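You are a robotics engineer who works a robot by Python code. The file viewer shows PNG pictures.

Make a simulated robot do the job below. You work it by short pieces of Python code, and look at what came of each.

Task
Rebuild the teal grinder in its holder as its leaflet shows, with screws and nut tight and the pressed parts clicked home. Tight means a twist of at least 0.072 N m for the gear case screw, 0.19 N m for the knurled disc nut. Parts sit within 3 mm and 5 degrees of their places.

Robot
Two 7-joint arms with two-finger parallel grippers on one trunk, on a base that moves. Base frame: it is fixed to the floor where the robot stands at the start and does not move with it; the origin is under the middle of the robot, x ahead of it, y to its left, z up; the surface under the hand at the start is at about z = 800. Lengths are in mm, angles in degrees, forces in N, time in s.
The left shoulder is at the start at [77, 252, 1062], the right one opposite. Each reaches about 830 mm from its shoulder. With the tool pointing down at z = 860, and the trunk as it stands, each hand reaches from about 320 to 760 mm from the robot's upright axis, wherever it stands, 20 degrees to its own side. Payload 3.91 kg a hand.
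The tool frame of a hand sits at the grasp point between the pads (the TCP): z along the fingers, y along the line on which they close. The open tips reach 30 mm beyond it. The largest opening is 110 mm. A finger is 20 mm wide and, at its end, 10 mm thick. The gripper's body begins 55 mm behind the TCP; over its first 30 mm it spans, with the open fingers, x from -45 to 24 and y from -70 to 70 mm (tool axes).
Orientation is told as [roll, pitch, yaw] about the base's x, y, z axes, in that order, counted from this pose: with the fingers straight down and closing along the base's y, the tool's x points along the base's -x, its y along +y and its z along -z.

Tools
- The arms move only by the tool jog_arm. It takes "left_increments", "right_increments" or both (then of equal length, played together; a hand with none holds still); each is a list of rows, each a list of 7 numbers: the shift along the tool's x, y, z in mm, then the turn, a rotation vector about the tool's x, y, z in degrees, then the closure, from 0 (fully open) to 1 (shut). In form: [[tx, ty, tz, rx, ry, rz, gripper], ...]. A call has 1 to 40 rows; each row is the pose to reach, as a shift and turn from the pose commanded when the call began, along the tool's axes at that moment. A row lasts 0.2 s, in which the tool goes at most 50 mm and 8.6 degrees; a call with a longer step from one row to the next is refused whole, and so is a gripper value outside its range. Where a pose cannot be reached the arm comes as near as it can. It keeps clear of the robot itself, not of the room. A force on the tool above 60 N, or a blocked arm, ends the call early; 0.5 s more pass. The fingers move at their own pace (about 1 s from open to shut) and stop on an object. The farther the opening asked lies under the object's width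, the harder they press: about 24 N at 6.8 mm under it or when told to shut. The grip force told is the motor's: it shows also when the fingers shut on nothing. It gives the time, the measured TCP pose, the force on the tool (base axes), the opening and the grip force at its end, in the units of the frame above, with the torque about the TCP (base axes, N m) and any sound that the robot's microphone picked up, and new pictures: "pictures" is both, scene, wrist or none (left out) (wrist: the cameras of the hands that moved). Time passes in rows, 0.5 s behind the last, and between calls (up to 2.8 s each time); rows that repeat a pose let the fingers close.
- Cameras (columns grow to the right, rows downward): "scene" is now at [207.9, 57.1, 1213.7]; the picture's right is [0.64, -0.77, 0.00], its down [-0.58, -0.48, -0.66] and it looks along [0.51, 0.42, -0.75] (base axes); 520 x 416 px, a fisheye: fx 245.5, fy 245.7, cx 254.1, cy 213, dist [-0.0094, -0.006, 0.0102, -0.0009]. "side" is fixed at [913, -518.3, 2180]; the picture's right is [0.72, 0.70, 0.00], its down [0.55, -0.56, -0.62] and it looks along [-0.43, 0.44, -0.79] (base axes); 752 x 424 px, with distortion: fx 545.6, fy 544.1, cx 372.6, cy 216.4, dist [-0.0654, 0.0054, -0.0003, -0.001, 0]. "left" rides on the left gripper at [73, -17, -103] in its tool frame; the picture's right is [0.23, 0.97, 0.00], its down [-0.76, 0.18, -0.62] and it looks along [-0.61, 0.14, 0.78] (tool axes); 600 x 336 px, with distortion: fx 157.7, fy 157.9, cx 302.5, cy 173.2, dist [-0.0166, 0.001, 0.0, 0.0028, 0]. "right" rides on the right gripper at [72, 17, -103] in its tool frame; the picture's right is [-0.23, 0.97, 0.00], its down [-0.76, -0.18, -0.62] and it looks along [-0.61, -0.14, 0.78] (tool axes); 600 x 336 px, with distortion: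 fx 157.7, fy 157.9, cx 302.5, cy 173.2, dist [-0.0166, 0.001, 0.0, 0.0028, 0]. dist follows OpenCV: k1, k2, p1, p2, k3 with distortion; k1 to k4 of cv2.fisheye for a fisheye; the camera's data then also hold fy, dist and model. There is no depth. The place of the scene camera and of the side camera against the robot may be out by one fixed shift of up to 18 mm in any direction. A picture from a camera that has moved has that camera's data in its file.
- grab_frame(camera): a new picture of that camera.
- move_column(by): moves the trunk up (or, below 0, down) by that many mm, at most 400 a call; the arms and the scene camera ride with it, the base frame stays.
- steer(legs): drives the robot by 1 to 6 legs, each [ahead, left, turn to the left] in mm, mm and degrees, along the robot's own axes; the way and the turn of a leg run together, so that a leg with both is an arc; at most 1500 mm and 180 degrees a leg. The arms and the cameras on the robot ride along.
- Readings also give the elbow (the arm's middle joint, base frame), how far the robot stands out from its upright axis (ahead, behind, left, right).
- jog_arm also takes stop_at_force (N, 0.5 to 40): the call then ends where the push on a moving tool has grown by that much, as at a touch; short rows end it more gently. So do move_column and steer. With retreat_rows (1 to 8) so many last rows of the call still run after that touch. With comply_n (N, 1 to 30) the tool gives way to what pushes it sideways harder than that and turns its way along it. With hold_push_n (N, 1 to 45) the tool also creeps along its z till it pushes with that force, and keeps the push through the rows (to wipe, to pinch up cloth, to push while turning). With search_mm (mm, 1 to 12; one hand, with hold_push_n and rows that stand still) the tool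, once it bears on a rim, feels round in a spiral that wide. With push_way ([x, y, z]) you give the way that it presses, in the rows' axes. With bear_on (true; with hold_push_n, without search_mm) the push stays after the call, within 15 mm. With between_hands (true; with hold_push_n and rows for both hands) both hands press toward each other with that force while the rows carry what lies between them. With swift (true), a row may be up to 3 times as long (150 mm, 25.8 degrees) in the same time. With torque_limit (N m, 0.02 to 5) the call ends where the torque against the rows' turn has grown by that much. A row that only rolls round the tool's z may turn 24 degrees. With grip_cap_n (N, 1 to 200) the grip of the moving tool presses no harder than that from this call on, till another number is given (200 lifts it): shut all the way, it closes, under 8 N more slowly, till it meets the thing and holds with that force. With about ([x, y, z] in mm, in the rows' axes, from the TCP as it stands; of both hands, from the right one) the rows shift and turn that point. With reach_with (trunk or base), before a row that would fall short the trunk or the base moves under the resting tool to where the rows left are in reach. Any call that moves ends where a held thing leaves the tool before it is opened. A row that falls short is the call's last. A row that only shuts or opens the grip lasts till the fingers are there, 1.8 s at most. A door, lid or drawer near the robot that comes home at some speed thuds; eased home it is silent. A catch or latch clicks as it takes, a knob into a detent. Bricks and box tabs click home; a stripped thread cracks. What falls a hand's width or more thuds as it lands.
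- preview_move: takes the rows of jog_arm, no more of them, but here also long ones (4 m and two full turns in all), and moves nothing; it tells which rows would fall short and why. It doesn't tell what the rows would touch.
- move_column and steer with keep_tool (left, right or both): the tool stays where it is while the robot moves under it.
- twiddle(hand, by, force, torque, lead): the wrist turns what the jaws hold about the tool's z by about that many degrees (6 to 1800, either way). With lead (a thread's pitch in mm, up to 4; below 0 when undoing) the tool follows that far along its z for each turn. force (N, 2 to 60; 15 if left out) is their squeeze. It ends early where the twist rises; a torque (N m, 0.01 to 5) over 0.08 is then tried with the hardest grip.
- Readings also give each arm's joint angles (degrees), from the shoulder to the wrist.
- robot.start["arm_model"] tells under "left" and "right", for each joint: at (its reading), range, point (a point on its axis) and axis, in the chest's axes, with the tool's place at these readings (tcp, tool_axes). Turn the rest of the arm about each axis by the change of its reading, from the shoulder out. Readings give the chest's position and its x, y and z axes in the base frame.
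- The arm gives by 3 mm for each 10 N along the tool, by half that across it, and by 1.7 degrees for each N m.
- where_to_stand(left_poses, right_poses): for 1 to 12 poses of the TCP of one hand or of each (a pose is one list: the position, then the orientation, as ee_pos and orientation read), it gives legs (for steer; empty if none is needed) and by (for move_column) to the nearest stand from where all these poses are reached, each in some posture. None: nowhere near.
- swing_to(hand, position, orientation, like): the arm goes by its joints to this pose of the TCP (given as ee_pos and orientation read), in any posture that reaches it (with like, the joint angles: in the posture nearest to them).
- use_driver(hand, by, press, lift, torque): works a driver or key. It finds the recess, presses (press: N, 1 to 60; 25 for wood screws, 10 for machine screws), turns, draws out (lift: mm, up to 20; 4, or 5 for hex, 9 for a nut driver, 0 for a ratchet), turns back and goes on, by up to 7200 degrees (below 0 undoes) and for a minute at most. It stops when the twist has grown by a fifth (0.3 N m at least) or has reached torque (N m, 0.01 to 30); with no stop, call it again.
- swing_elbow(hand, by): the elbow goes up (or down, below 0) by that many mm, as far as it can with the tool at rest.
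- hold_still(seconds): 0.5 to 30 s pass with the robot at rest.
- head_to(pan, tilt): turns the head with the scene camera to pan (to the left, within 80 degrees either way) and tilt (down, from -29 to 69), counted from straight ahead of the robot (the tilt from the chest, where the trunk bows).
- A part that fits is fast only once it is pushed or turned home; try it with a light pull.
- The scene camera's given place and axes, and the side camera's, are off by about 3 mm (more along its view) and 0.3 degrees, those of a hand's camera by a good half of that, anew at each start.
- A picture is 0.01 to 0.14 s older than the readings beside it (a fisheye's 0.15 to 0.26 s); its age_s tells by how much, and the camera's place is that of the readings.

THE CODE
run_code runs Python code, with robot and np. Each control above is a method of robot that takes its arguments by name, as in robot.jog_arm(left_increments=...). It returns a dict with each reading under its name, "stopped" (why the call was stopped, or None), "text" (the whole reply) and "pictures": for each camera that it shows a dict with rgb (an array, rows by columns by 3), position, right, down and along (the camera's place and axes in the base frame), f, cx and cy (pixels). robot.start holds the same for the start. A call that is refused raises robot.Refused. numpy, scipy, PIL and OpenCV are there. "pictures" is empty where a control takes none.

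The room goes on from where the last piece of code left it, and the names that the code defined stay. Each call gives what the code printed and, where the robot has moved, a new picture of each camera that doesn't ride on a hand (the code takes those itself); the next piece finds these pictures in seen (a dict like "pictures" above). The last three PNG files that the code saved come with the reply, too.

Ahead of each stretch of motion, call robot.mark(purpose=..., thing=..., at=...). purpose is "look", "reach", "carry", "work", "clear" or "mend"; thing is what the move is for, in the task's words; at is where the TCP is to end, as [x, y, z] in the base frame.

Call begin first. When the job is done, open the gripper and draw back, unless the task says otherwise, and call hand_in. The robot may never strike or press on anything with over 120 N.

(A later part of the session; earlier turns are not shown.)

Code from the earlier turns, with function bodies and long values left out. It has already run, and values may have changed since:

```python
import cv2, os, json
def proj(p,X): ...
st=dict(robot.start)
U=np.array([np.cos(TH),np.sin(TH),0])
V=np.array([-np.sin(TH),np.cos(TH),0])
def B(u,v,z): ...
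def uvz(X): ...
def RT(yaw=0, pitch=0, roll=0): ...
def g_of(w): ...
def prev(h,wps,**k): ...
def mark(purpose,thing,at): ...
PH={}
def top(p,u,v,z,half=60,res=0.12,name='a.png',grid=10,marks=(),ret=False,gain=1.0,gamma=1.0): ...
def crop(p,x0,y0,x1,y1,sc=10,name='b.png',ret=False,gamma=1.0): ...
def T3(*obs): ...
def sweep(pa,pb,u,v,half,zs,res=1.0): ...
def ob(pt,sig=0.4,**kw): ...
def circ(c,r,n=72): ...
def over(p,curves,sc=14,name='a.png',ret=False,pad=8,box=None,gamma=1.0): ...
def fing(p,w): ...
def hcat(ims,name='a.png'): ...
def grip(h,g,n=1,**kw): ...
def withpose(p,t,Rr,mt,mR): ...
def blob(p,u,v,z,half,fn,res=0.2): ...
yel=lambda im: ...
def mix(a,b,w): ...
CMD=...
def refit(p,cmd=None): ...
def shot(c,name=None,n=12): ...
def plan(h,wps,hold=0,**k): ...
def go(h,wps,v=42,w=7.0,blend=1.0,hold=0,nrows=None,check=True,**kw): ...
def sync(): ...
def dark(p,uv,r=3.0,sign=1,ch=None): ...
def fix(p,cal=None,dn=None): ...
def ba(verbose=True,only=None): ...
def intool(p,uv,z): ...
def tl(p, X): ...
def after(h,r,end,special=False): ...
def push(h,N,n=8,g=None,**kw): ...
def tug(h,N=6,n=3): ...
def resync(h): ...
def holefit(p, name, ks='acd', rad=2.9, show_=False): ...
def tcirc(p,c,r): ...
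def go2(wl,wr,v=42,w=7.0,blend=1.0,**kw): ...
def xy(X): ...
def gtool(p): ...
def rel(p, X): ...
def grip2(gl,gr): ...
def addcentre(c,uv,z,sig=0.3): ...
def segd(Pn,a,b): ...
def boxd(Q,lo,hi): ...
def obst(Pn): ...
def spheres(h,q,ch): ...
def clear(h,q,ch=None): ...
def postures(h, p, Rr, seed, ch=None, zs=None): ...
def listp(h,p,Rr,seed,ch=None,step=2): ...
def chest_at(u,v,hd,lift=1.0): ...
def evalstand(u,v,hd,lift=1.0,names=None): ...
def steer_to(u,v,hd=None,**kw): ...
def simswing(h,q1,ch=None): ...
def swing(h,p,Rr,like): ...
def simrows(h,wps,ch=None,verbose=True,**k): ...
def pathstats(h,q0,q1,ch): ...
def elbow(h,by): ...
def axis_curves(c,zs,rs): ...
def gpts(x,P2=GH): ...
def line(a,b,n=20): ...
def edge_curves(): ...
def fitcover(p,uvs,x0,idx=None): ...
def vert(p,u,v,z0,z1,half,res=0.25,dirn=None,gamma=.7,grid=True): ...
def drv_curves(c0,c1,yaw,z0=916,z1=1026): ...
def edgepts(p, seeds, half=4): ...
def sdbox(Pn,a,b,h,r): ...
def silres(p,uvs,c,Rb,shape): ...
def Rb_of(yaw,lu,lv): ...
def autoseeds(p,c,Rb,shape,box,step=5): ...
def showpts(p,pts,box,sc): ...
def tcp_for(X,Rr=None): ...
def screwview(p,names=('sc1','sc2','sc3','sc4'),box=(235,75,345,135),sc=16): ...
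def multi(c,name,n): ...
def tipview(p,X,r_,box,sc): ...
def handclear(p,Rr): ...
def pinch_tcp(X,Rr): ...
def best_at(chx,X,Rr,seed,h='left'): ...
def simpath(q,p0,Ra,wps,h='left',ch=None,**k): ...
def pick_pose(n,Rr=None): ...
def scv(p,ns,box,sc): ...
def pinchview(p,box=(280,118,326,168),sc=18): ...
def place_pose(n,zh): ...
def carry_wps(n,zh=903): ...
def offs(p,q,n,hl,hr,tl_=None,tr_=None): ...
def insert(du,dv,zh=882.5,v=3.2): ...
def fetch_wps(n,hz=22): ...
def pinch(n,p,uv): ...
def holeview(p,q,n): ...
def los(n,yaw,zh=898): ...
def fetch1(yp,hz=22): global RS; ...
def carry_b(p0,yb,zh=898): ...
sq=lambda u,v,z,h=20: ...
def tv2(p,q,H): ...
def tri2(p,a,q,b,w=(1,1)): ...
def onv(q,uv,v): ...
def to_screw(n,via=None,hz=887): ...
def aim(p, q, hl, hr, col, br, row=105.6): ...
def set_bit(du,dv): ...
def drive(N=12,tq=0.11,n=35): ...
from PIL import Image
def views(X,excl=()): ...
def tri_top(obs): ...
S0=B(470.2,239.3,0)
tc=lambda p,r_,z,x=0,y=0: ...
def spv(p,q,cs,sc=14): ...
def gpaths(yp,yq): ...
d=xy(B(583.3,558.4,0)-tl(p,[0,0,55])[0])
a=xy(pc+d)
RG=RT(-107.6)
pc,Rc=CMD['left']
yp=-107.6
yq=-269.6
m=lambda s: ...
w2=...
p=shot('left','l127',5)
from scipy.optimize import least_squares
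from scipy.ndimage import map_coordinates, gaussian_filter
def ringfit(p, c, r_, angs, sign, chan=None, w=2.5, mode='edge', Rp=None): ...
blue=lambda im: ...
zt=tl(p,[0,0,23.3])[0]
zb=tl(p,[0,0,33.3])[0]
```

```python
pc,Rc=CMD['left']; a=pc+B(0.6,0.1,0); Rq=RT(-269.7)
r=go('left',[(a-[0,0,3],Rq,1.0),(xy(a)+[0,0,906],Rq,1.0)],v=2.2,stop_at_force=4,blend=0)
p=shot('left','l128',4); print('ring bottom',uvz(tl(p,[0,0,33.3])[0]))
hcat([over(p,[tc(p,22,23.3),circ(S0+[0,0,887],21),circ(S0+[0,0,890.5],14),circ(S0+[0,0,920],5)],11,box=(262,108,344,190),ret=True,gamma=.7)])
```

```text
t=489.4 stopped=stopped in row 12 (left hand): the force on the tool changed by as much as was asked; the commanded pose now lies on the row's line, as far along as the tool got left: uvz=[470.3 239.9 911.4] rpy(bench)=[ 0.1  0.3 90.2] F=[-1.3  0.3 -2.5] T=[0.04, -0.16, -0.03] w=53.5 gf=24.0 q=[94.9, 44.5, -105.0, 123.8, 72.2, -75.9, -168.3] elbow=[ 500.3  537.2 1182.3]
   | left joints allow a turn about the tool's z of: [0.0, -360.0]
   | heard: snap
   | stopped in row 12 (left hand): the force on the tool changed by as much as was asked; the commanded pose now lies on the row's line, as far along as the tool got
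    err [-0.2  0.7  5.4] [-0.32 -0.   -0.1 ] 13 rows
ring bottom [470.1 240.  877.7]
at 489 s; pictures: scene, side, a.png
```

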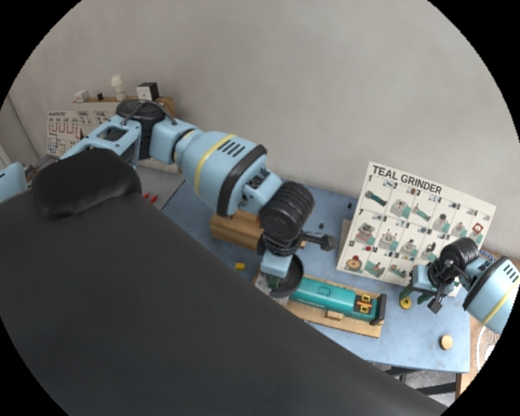

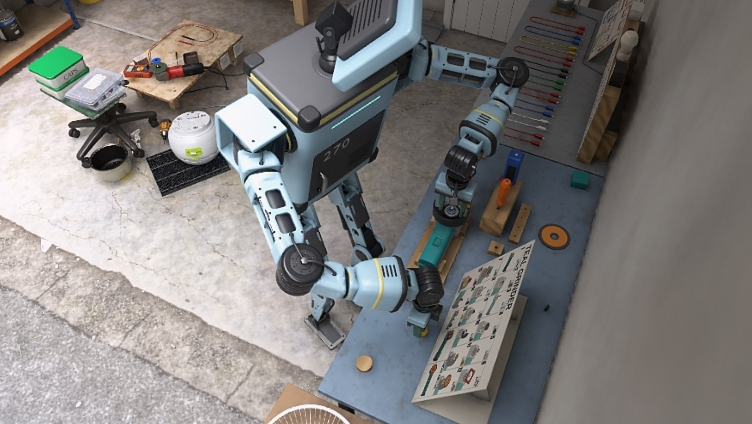

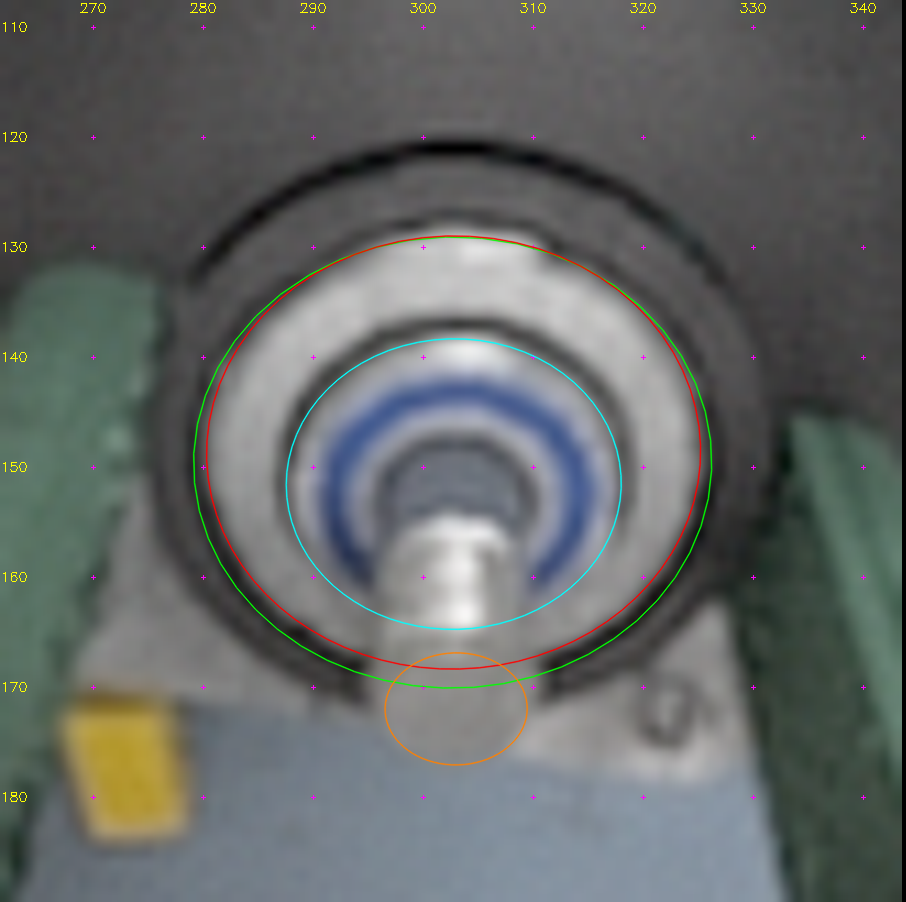

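```python
mark('work','guard',CMD['left'][0])
r=push('left',12,n=5)
r=tug('left',6)
```

```text
t=490.5 stopped=None left: uvz=[470.3 239.8 911.4] rpy(bench)=[ 0.1  0.2 90.2] F=[-1.8  5.3 10.2] T=[0.14, 0.0, -0.05] w=53.5 gf=23.5 q=[94.8, 44.3, -104.9, 123.6, 72.3, -76.0, -168.4] elbow=[ 504.4  535.7 1181.9]
   | left joints allow a turn about the tool's z of: [0.0, -360.0]
t=491.3 stopped=None left: uvz=[470.4 239.8 911.4] rpy(bench)=[ 0.   0.  90.2] F=[ -1.3   1.  -10.3] T=[0.04, -0.09, -0.01] w=53.5 gf=24.1 q=[94.9, 44.4, -104.9, 123.8, 72.2, -76.1, -168.2] elbow=[ 504.4  535.7 1181.9]
   | left joints allow a turn about the tool's z of: [0.0, -360.0]
at 491 s; pictures: scene, side
```

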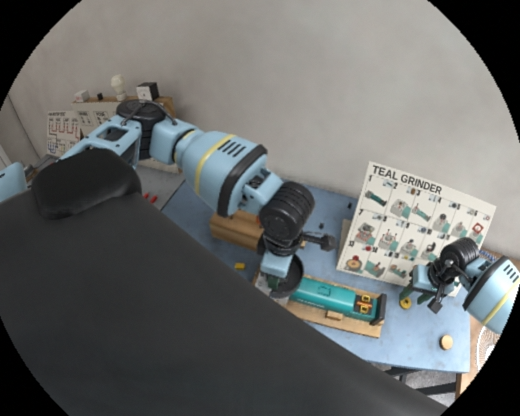

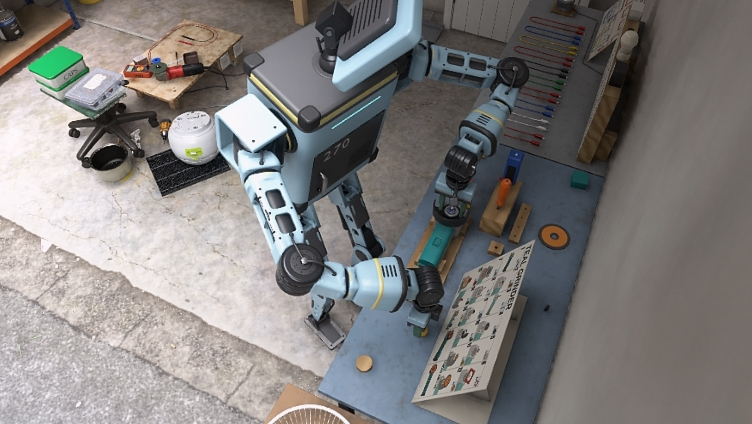

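```python
mark('clear','guard',xy(CMD['left'][0])+[0,0,985])
grip('left',g_of(62))
p=shot('left','l129',4)
tri_top({'l124':(521.5,567.5,810),'l70':(525.5,592.5,810),'l103':(517,591,810),'l114':(521.5,588.5,810)})
vd=views(B(781.6,346.8,805)); print(vd[:24])
ims=[vert(PH[k],470.2,239.3,880,930,20,res=0.08,gamma=.9) for k in('l96','l97','l98')]
hcat(ims)
```

```text
t=492.3 stopped=None left: uvz=[470.6 239.3 911.9] rpy(bench)=[ 0.1  0.3 90.2] F=[-0.6  0.   0.7] T=[-0.01, -0.02, 0.04] w=62.3 gf=0.0 q=[94.8, 44.4, -104.9, 123.8, 72.2, -76.0, -168.4] elbow=[ 504.4  535.7 1181.9]
   | left joints allow a turn about the tool's z of: [0.0, -360.0]
[531.  576.9 832.5] {'l124': 0.1, 'l70': 0.5, 'l103': 0.6, 'l114': 0.8}
[(22.7, 'l76', 55, -86), (22.7, 'l75', 55, -86), (17.5, 'l74', 62, -87), (11.4, 'l50', 46, -49), (11.2, 'l51', 46, -48), (9.9, 'l49', 51, -48), (8.9, 'l47', 30, 5), (8.8, 'l48', 30, 5), (8.7, 'l46', 30, 5), (8.7, 'l45', 30, 5), (8.6, 'l44', 31, 5), (8.4, 'l43', 31, 5), (6.1, 'l29', 25, -62), (6.1, 'l28', 25, -62), (6.0, 'l129', 31, 31), (6.0, 'l128', 31, 31), (5.8, 'l127', 33, 31), (5.7, 'l27', 31, -61), (4.6, 'right0', 33, 49), (4.4, 'l70', 56, -12), (4.4, 'l69', 56, -12), (4.4, 'l67', 56, -12), (4.4, 'l66', 57, -12), (4.3, 'l65', 57, -12)]
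at 492 s; pictures: scene, side, a.png
```

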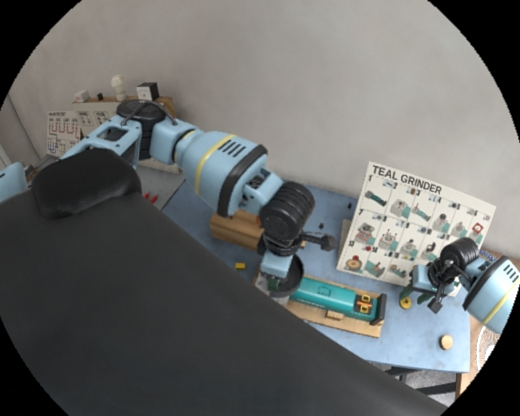

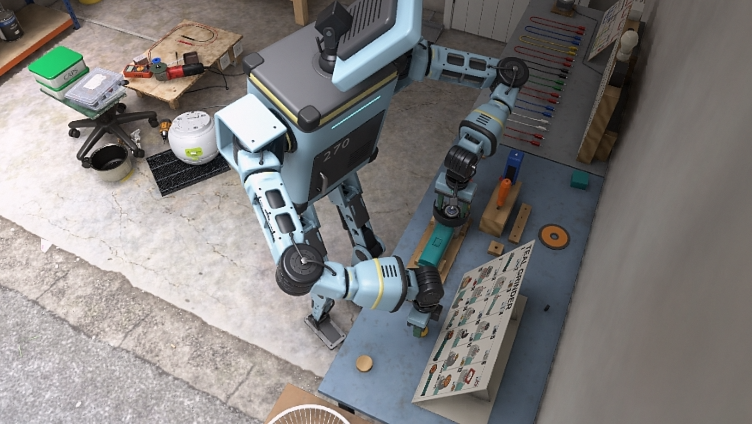

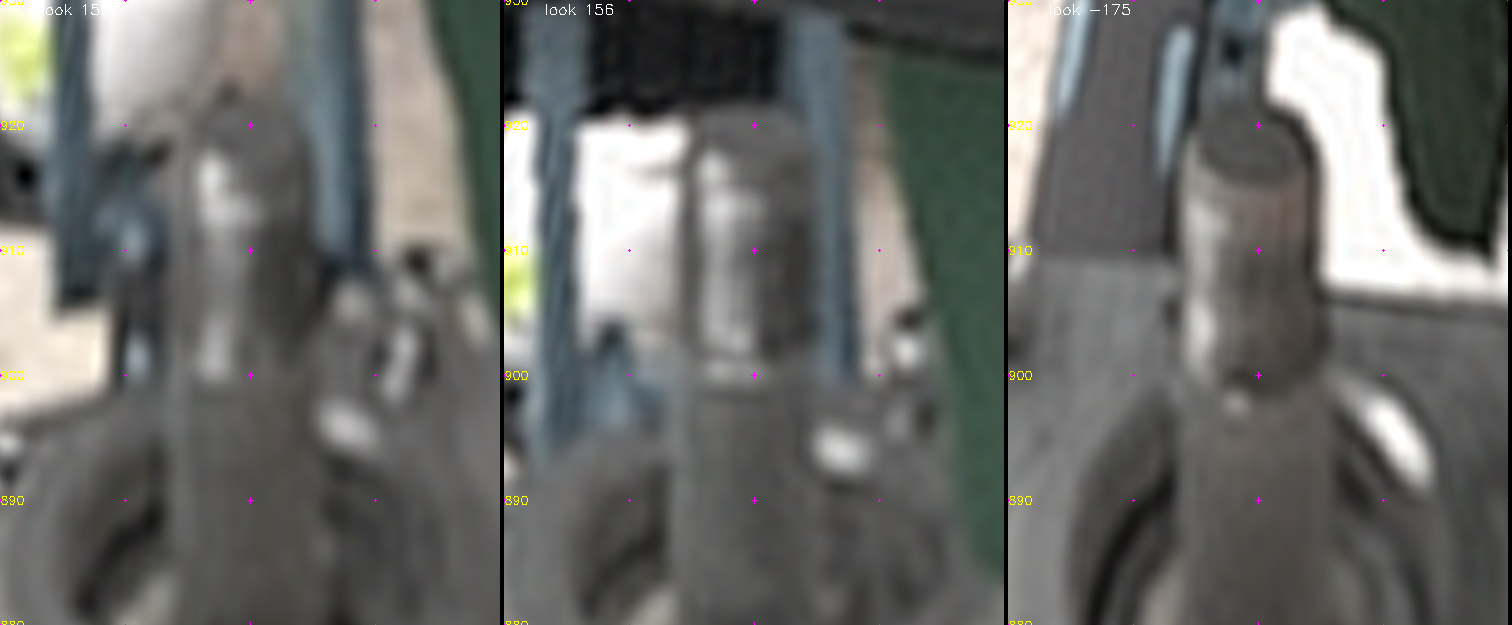

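```python
ks=['l74','l75','l49','l47','l70','l129']
ims=[top(PH[k],781.6,346.8,804,half=62,res=0.2,ret=True,gamma=.8,marks=[(781.6,346.8,48)]) for k in ks]
for im,k in zip(ims,ks): cv2.putText(im,k,(30,40),0,0.7,(255,255,255),2)
Image.fromarray(np.vstack([np.hstack(ims[:3]),np.hstack(ims[3:])])).save('a.png')
```

```text
at 492 s; pictures: a.png
```

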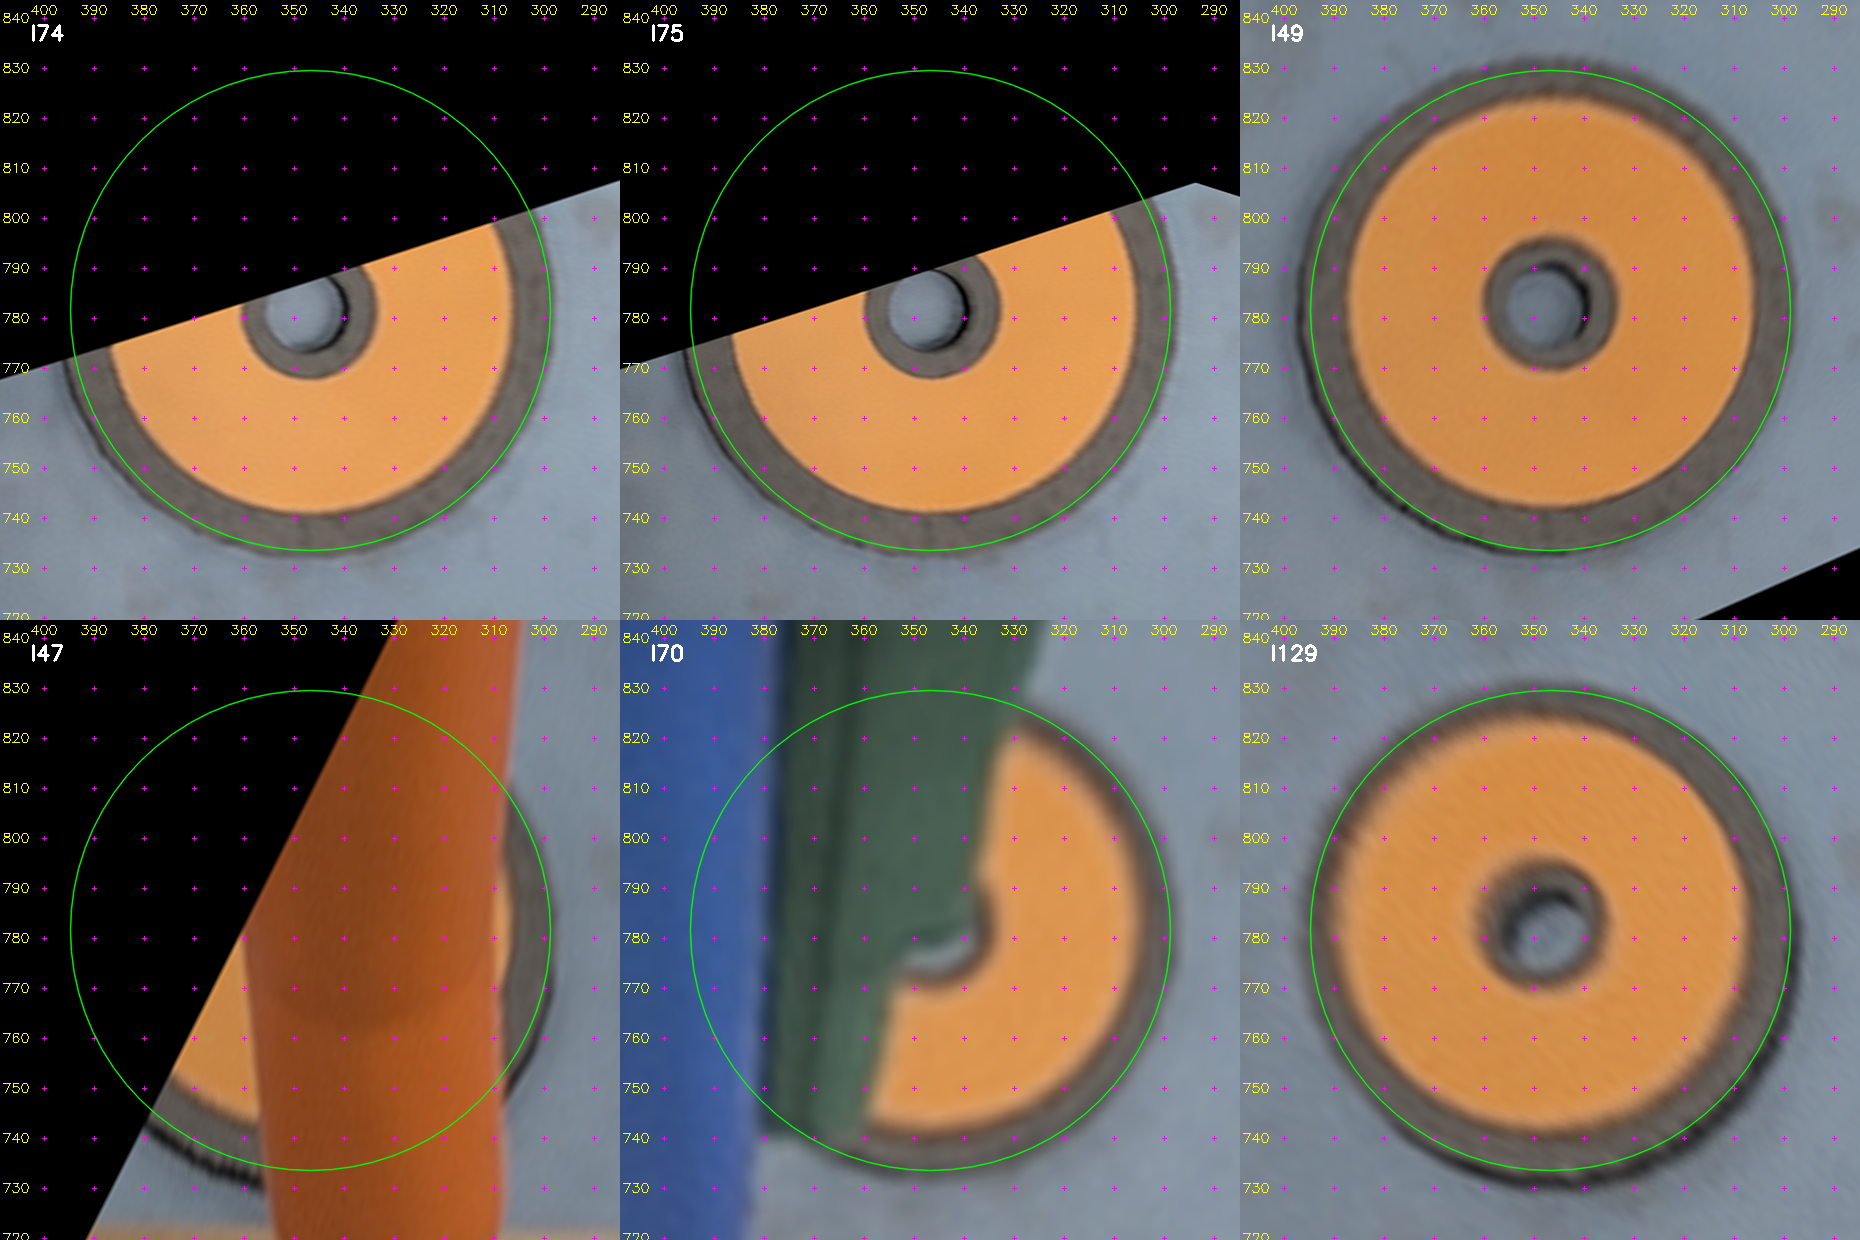

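```python
p0,Rc=CMD['left']; Dc=B(782.3,347,0)
def dpath(yd):
    m=lambda s: -269.7+(yd+269.7)*s
    return [(xy(p0)+[0,0,955],Rc,g_of(64)),(xy(p0)+B(10,0,990),RT(m(.06)),g_of(70)),(B(600,236,1000),RT(m(.5)),g_of(90)),(B(735,275,975),RT(m(.92)),0.),(Dc+B(-6,-12,910),RT(yd),0.),(Dc+[0,0,865],RT(yd),0.)]
for yd in(-92,-100):
    w=dpath(yd); s=simpath(st['left_joint angles'],p0,Rc,w+[(Dc+[0,0,830],RT(yd),0)]); print(yd,np.round(s[0]),s[1:],clear('left',s[0]),handclear(Dc+[0,0,830],RT(yd)))
    for k in(-60,-30,0): 
        s2=simpath(s[0],Dc+[0,0,830],RT(yd),[(Dc+[0,0,830],RT(k),0)]); print('     ',k,clear('left',s2[0]))
rl,_=plan('left',dpath(-92)); print(len(rl),robot.preview_move(left_increments=rl)['text'][:300])
```

```text
-92 [ 85.  27. -94.  33.  91. -69. -67.] ((-6, 'blue', 'fore', (np.float64(782.0), np.float64(347.0), np.float64(830.0))), np.float64(0.3), 1129) [(-6, 'blue', 'fore'), (21, 'wall', 'body')] (21, 'wall', 'body')
      -60 [(-6, 'blue', 'fore'), (15, 'wall', 'body')]
      -30 [(-6, 'blue', 'fore'), (25, 'wall', 'body')]
      0 [(-6, 'blue', 'fore'), (34, 'wall', 'wrist')]
-100 [ 85.  27. -94.  33.  91. -69. -75.] ((-6, 'blue', 'fore', (np.float64(782.0), np.float64(347.0), np.float64(830.0))), np.float64(0.3), 1129) [(-6, 'blue', 'fore'), (21, 'wall', 'body')] (21, 'wall', 'body')
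      -60 [(-6, 'blue', 'fore'), (15, 'wall', 'body')]
      -30 [(-6, 'blue', 'fore'), (25, 'wall', 'body')]
      0 [(-6, 'blue', 'fore'), (34, 'wall', 'wrist')]
30 every row is in reach
at 492 s; pictures: scene, side
```

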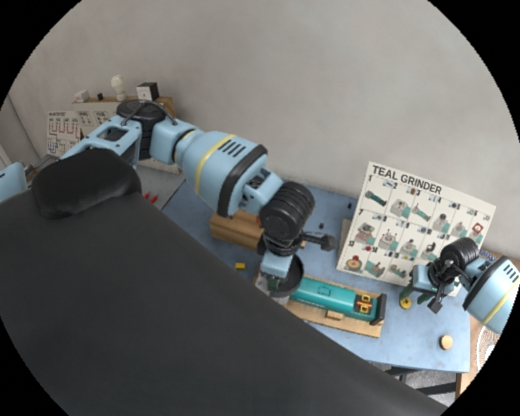

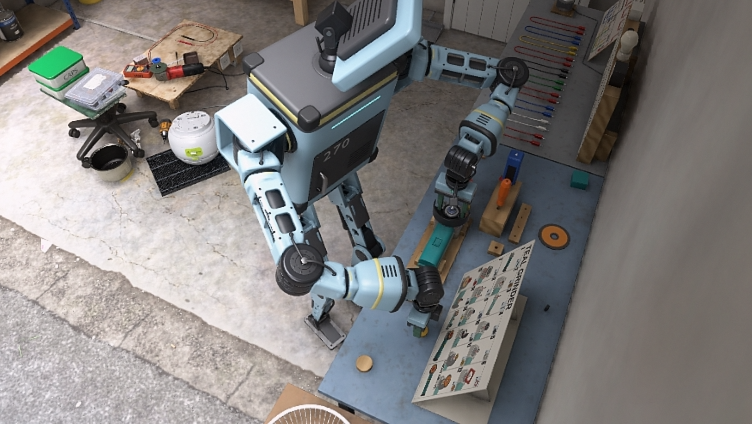

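```python
def sheet(X,ks,half,z,name='a.png',gamma=.8,marks=(),cols=4,px=470):
    u,v=uvz(X)[:2]; ims=[top(PH[k],u,v,z,half=half,res=2*half/px,ret=True,gamma=gamma,marks=marks)[:px-1,:px-1].copy() for k in ks]
    for im,k in zip(ims,ks):
        d=X-PH[k]['position']; cv2.putText(im,f"{k} el{np.degrees(np.arctan2(-d[2],np.linalg.norm(d[:2]))):.0f} az{np.degrees(np.arctan2(d@V,d@U)):.0f}",(40,40),0,0.6,(255,255,255),2)
    while len(ims)%cols: ims.append(ims[0]*0)
    Image.fromarray(np.vstack([np.hstack(ims[i:i+cols]) for i in range(0,len(ims),cols)])).save(name)
v1=views(B(699,161,810)); v2=views(B(826,88,810)); print(v1[:30]); print(v2[:30])
sheet(B(699,161,800),['l40','l41','l74','l94','l95','l90','l115','l129'],30,800,'a.png')
sheet(B(826,88,800),['l40','l41','l74','l75','l49','l70','l115','l103'],30,800,'b.png')
```

```text
[(18.8, 'l42', 75, 135), (18.7, 'l41', 75, 133), (14.3, 'l40', 80, 141), (11.1, 'l95', 34, -126), (10.6, 'l94', 40, -126), (8.5, 'l91', 27, -115), (8.4, 'l90', 32, -116), (7.5, 'l103', 45, -84), (6.9, 'l60', 45, -50), (6.8, 'l76', 22, -106), (6.8, 'l75', 22, -106), (6.8, 'l61', 45, -50), (6.5, 'l74', 29, -106), (6.4, 'l80', 25, -110), (6.4, 'l70', 48, -65), (6.4, 'l66', 48, -66), (6.3, 'r1', 23, 50), (6.3, 'l81', 21, -110), (6.3, 'l69', 48, -66), (6.3, 'l67', 48, -65), (6.2, 'l65', 49, -66), (6.1, 'l63', 49, -65), (6.0, 'l71', 50, -66), (6.0, 'l68', 50, -66), (6.0, 'l114', 51, -83), (5.8, 'r22', 52, -21), (5.7, 'l64', 52, -65), (5.5, 'l115', 54, -83), (5.5, 'l102', 53, -85), (5.3, 'r124', 22, 47)]
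[(10.3, 'l42', 47, -25), (10.3, 'l41', 46, -25), (9.0, 'l40', 54, -27), (5.2, 'l61', 33, -43), (5.2, 'l60', 33, -43), (4.5, 'l66', 37, -52), (4.4, 'l70', 36, -52), (4.4, 'l69', 36, -52), (4.4, 'l67', 36, -52), (4.4, 'l65', 37, -52), (4.4, 'l63', 38, -52), (4.3, 'l71', 38, -52), (4.3, 'l68', 38, -52), (4.2, 'l27', 17, -70), (4.1, 'r8', 21, -13), (4.1, 'r10', 21, -14), (4.1, 'l64', 40, -52), (4.0, 'r9', 20, -13), (4.0, 'r20', 21, -13), (4.0, 'r19', 21, -13), (4.0, 'r17', 21, -13), (4.0, 'r16', 21, -13), (4.0, 'r14', 22, -13), (4.0, 'r13', 22, -13), (4.0, 'r12', 21, -13), (4.0, 'r11', 21, -13), (3.9, 'r7', 25, -13), (3.9, 'r21', 22, -13), (3.9, 'r18', 23, -13), (3.9, 'r15', 22, -13)]
at 492 s; pictures: a.png, b.png
```

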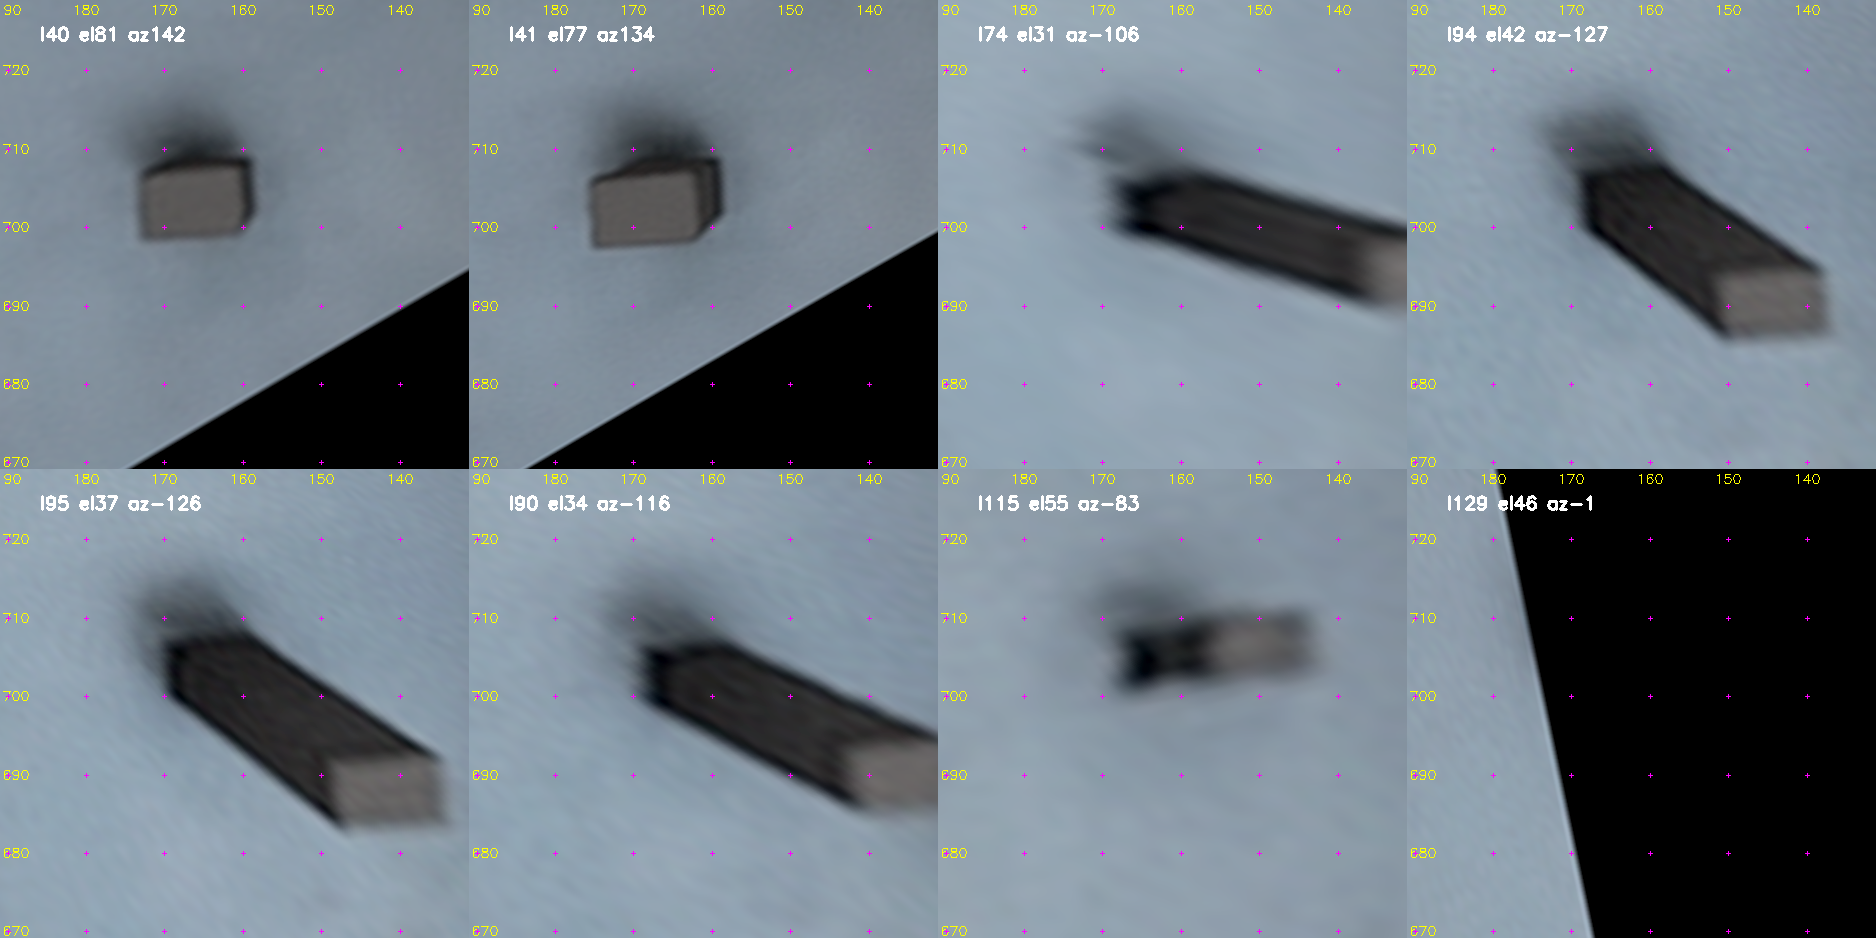

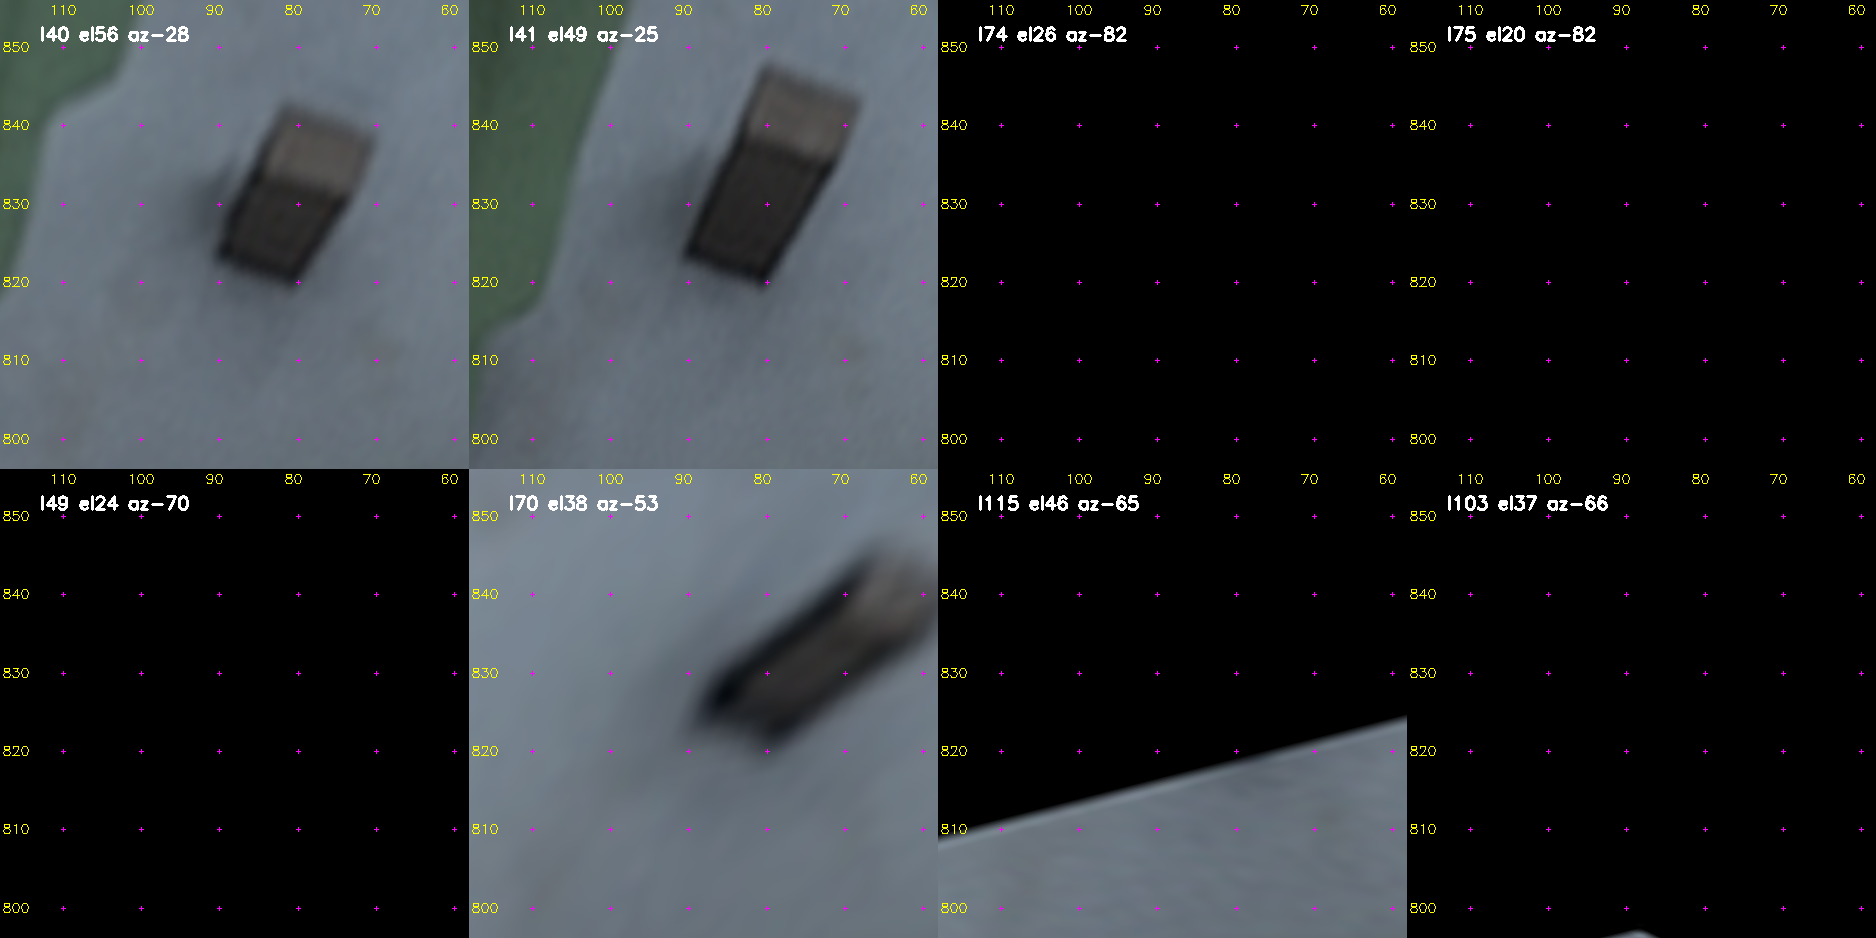

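```python
vb=views(B(471,-10,860)); print(vb[:14])
sheet(B(471,-10,860),['r27','r34','r56','r114','r124','l129','l93','l113'],45,858,'a.png',gamma=.8)
vfm=views(B(471,105,870)); print(vfm[:14])
sheet(B(471,105,870),['r27','r34','r114','l129','l127','l93','l113','l108'],30,870,'b.png',gamma=.8)
vc=views(B(803,608,815)); print(vc[:14])
sheet(B(803,608,815),[v[1] for v in vc[:16:2]],50,826,'c.png',gamma=.7)
```

```text
[(21.7, 'r124', 45, 79), (10.3, 'r30', 43, -72), (9.9, 'r29', 28, 34), (9.9, 'r28', 28, 34), (7.5, 'r55', 69, -34), (7.5, 'r54', 69, -34), (7.5, 'r53', 69, -34), (7.5, 'r52', 69, -34), (7.5, 'r49', 69, -34), (7.5, 'r48', 69, -34), (7.5, 'r47', 69, -33), (7.5, 'r46', 69, -34), (7.5, 'r45', 69, -34), (7.5, 'r44', 69, -34)]
[(23.4, 'r10', 45, -57), (23.2, 'r9', 45, -56), (22.9, 'r12', 45, -56), (22.6, 'r19', 45, -55), (22.4, 'r8', 46, -56), (22.3, 'r11', 46, -56), (22.0, 'r16', 46, -55), (21.9, 'l97', 36, -145), (21.8, 'r20', 47, -55), (21.1, 'r17', 47, -55), (21.0, 'l96', 40, -144), (20.6, 'r15', 47, -55), (20.5, 'r21', 48, -55), (20.5, 'r14', 48, -56)]
[(13.1, 'l124', 35, -6), (5.0, 'l56', 25, 33), (3.9, 'r23', 19, 57), (3.9, 'r22', 22, 57), (3.6, 'l65', 43, 47), (3.5, 'l71', 44, 46), (3.5, 'l68', 44, 46), (3.5, 'l63', 43, 47), (3.4, 'l64', 46, 46), (2.9, 'l6', 52, 5), (2.9, 'l25', 52, 6), (2.9, 'l18', 52, 6), (2.8, 'r55', 19, 55), (2.8, 'r54', 19, 55)]
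at 492 s; pictures: a.png, b.png, c.png
```

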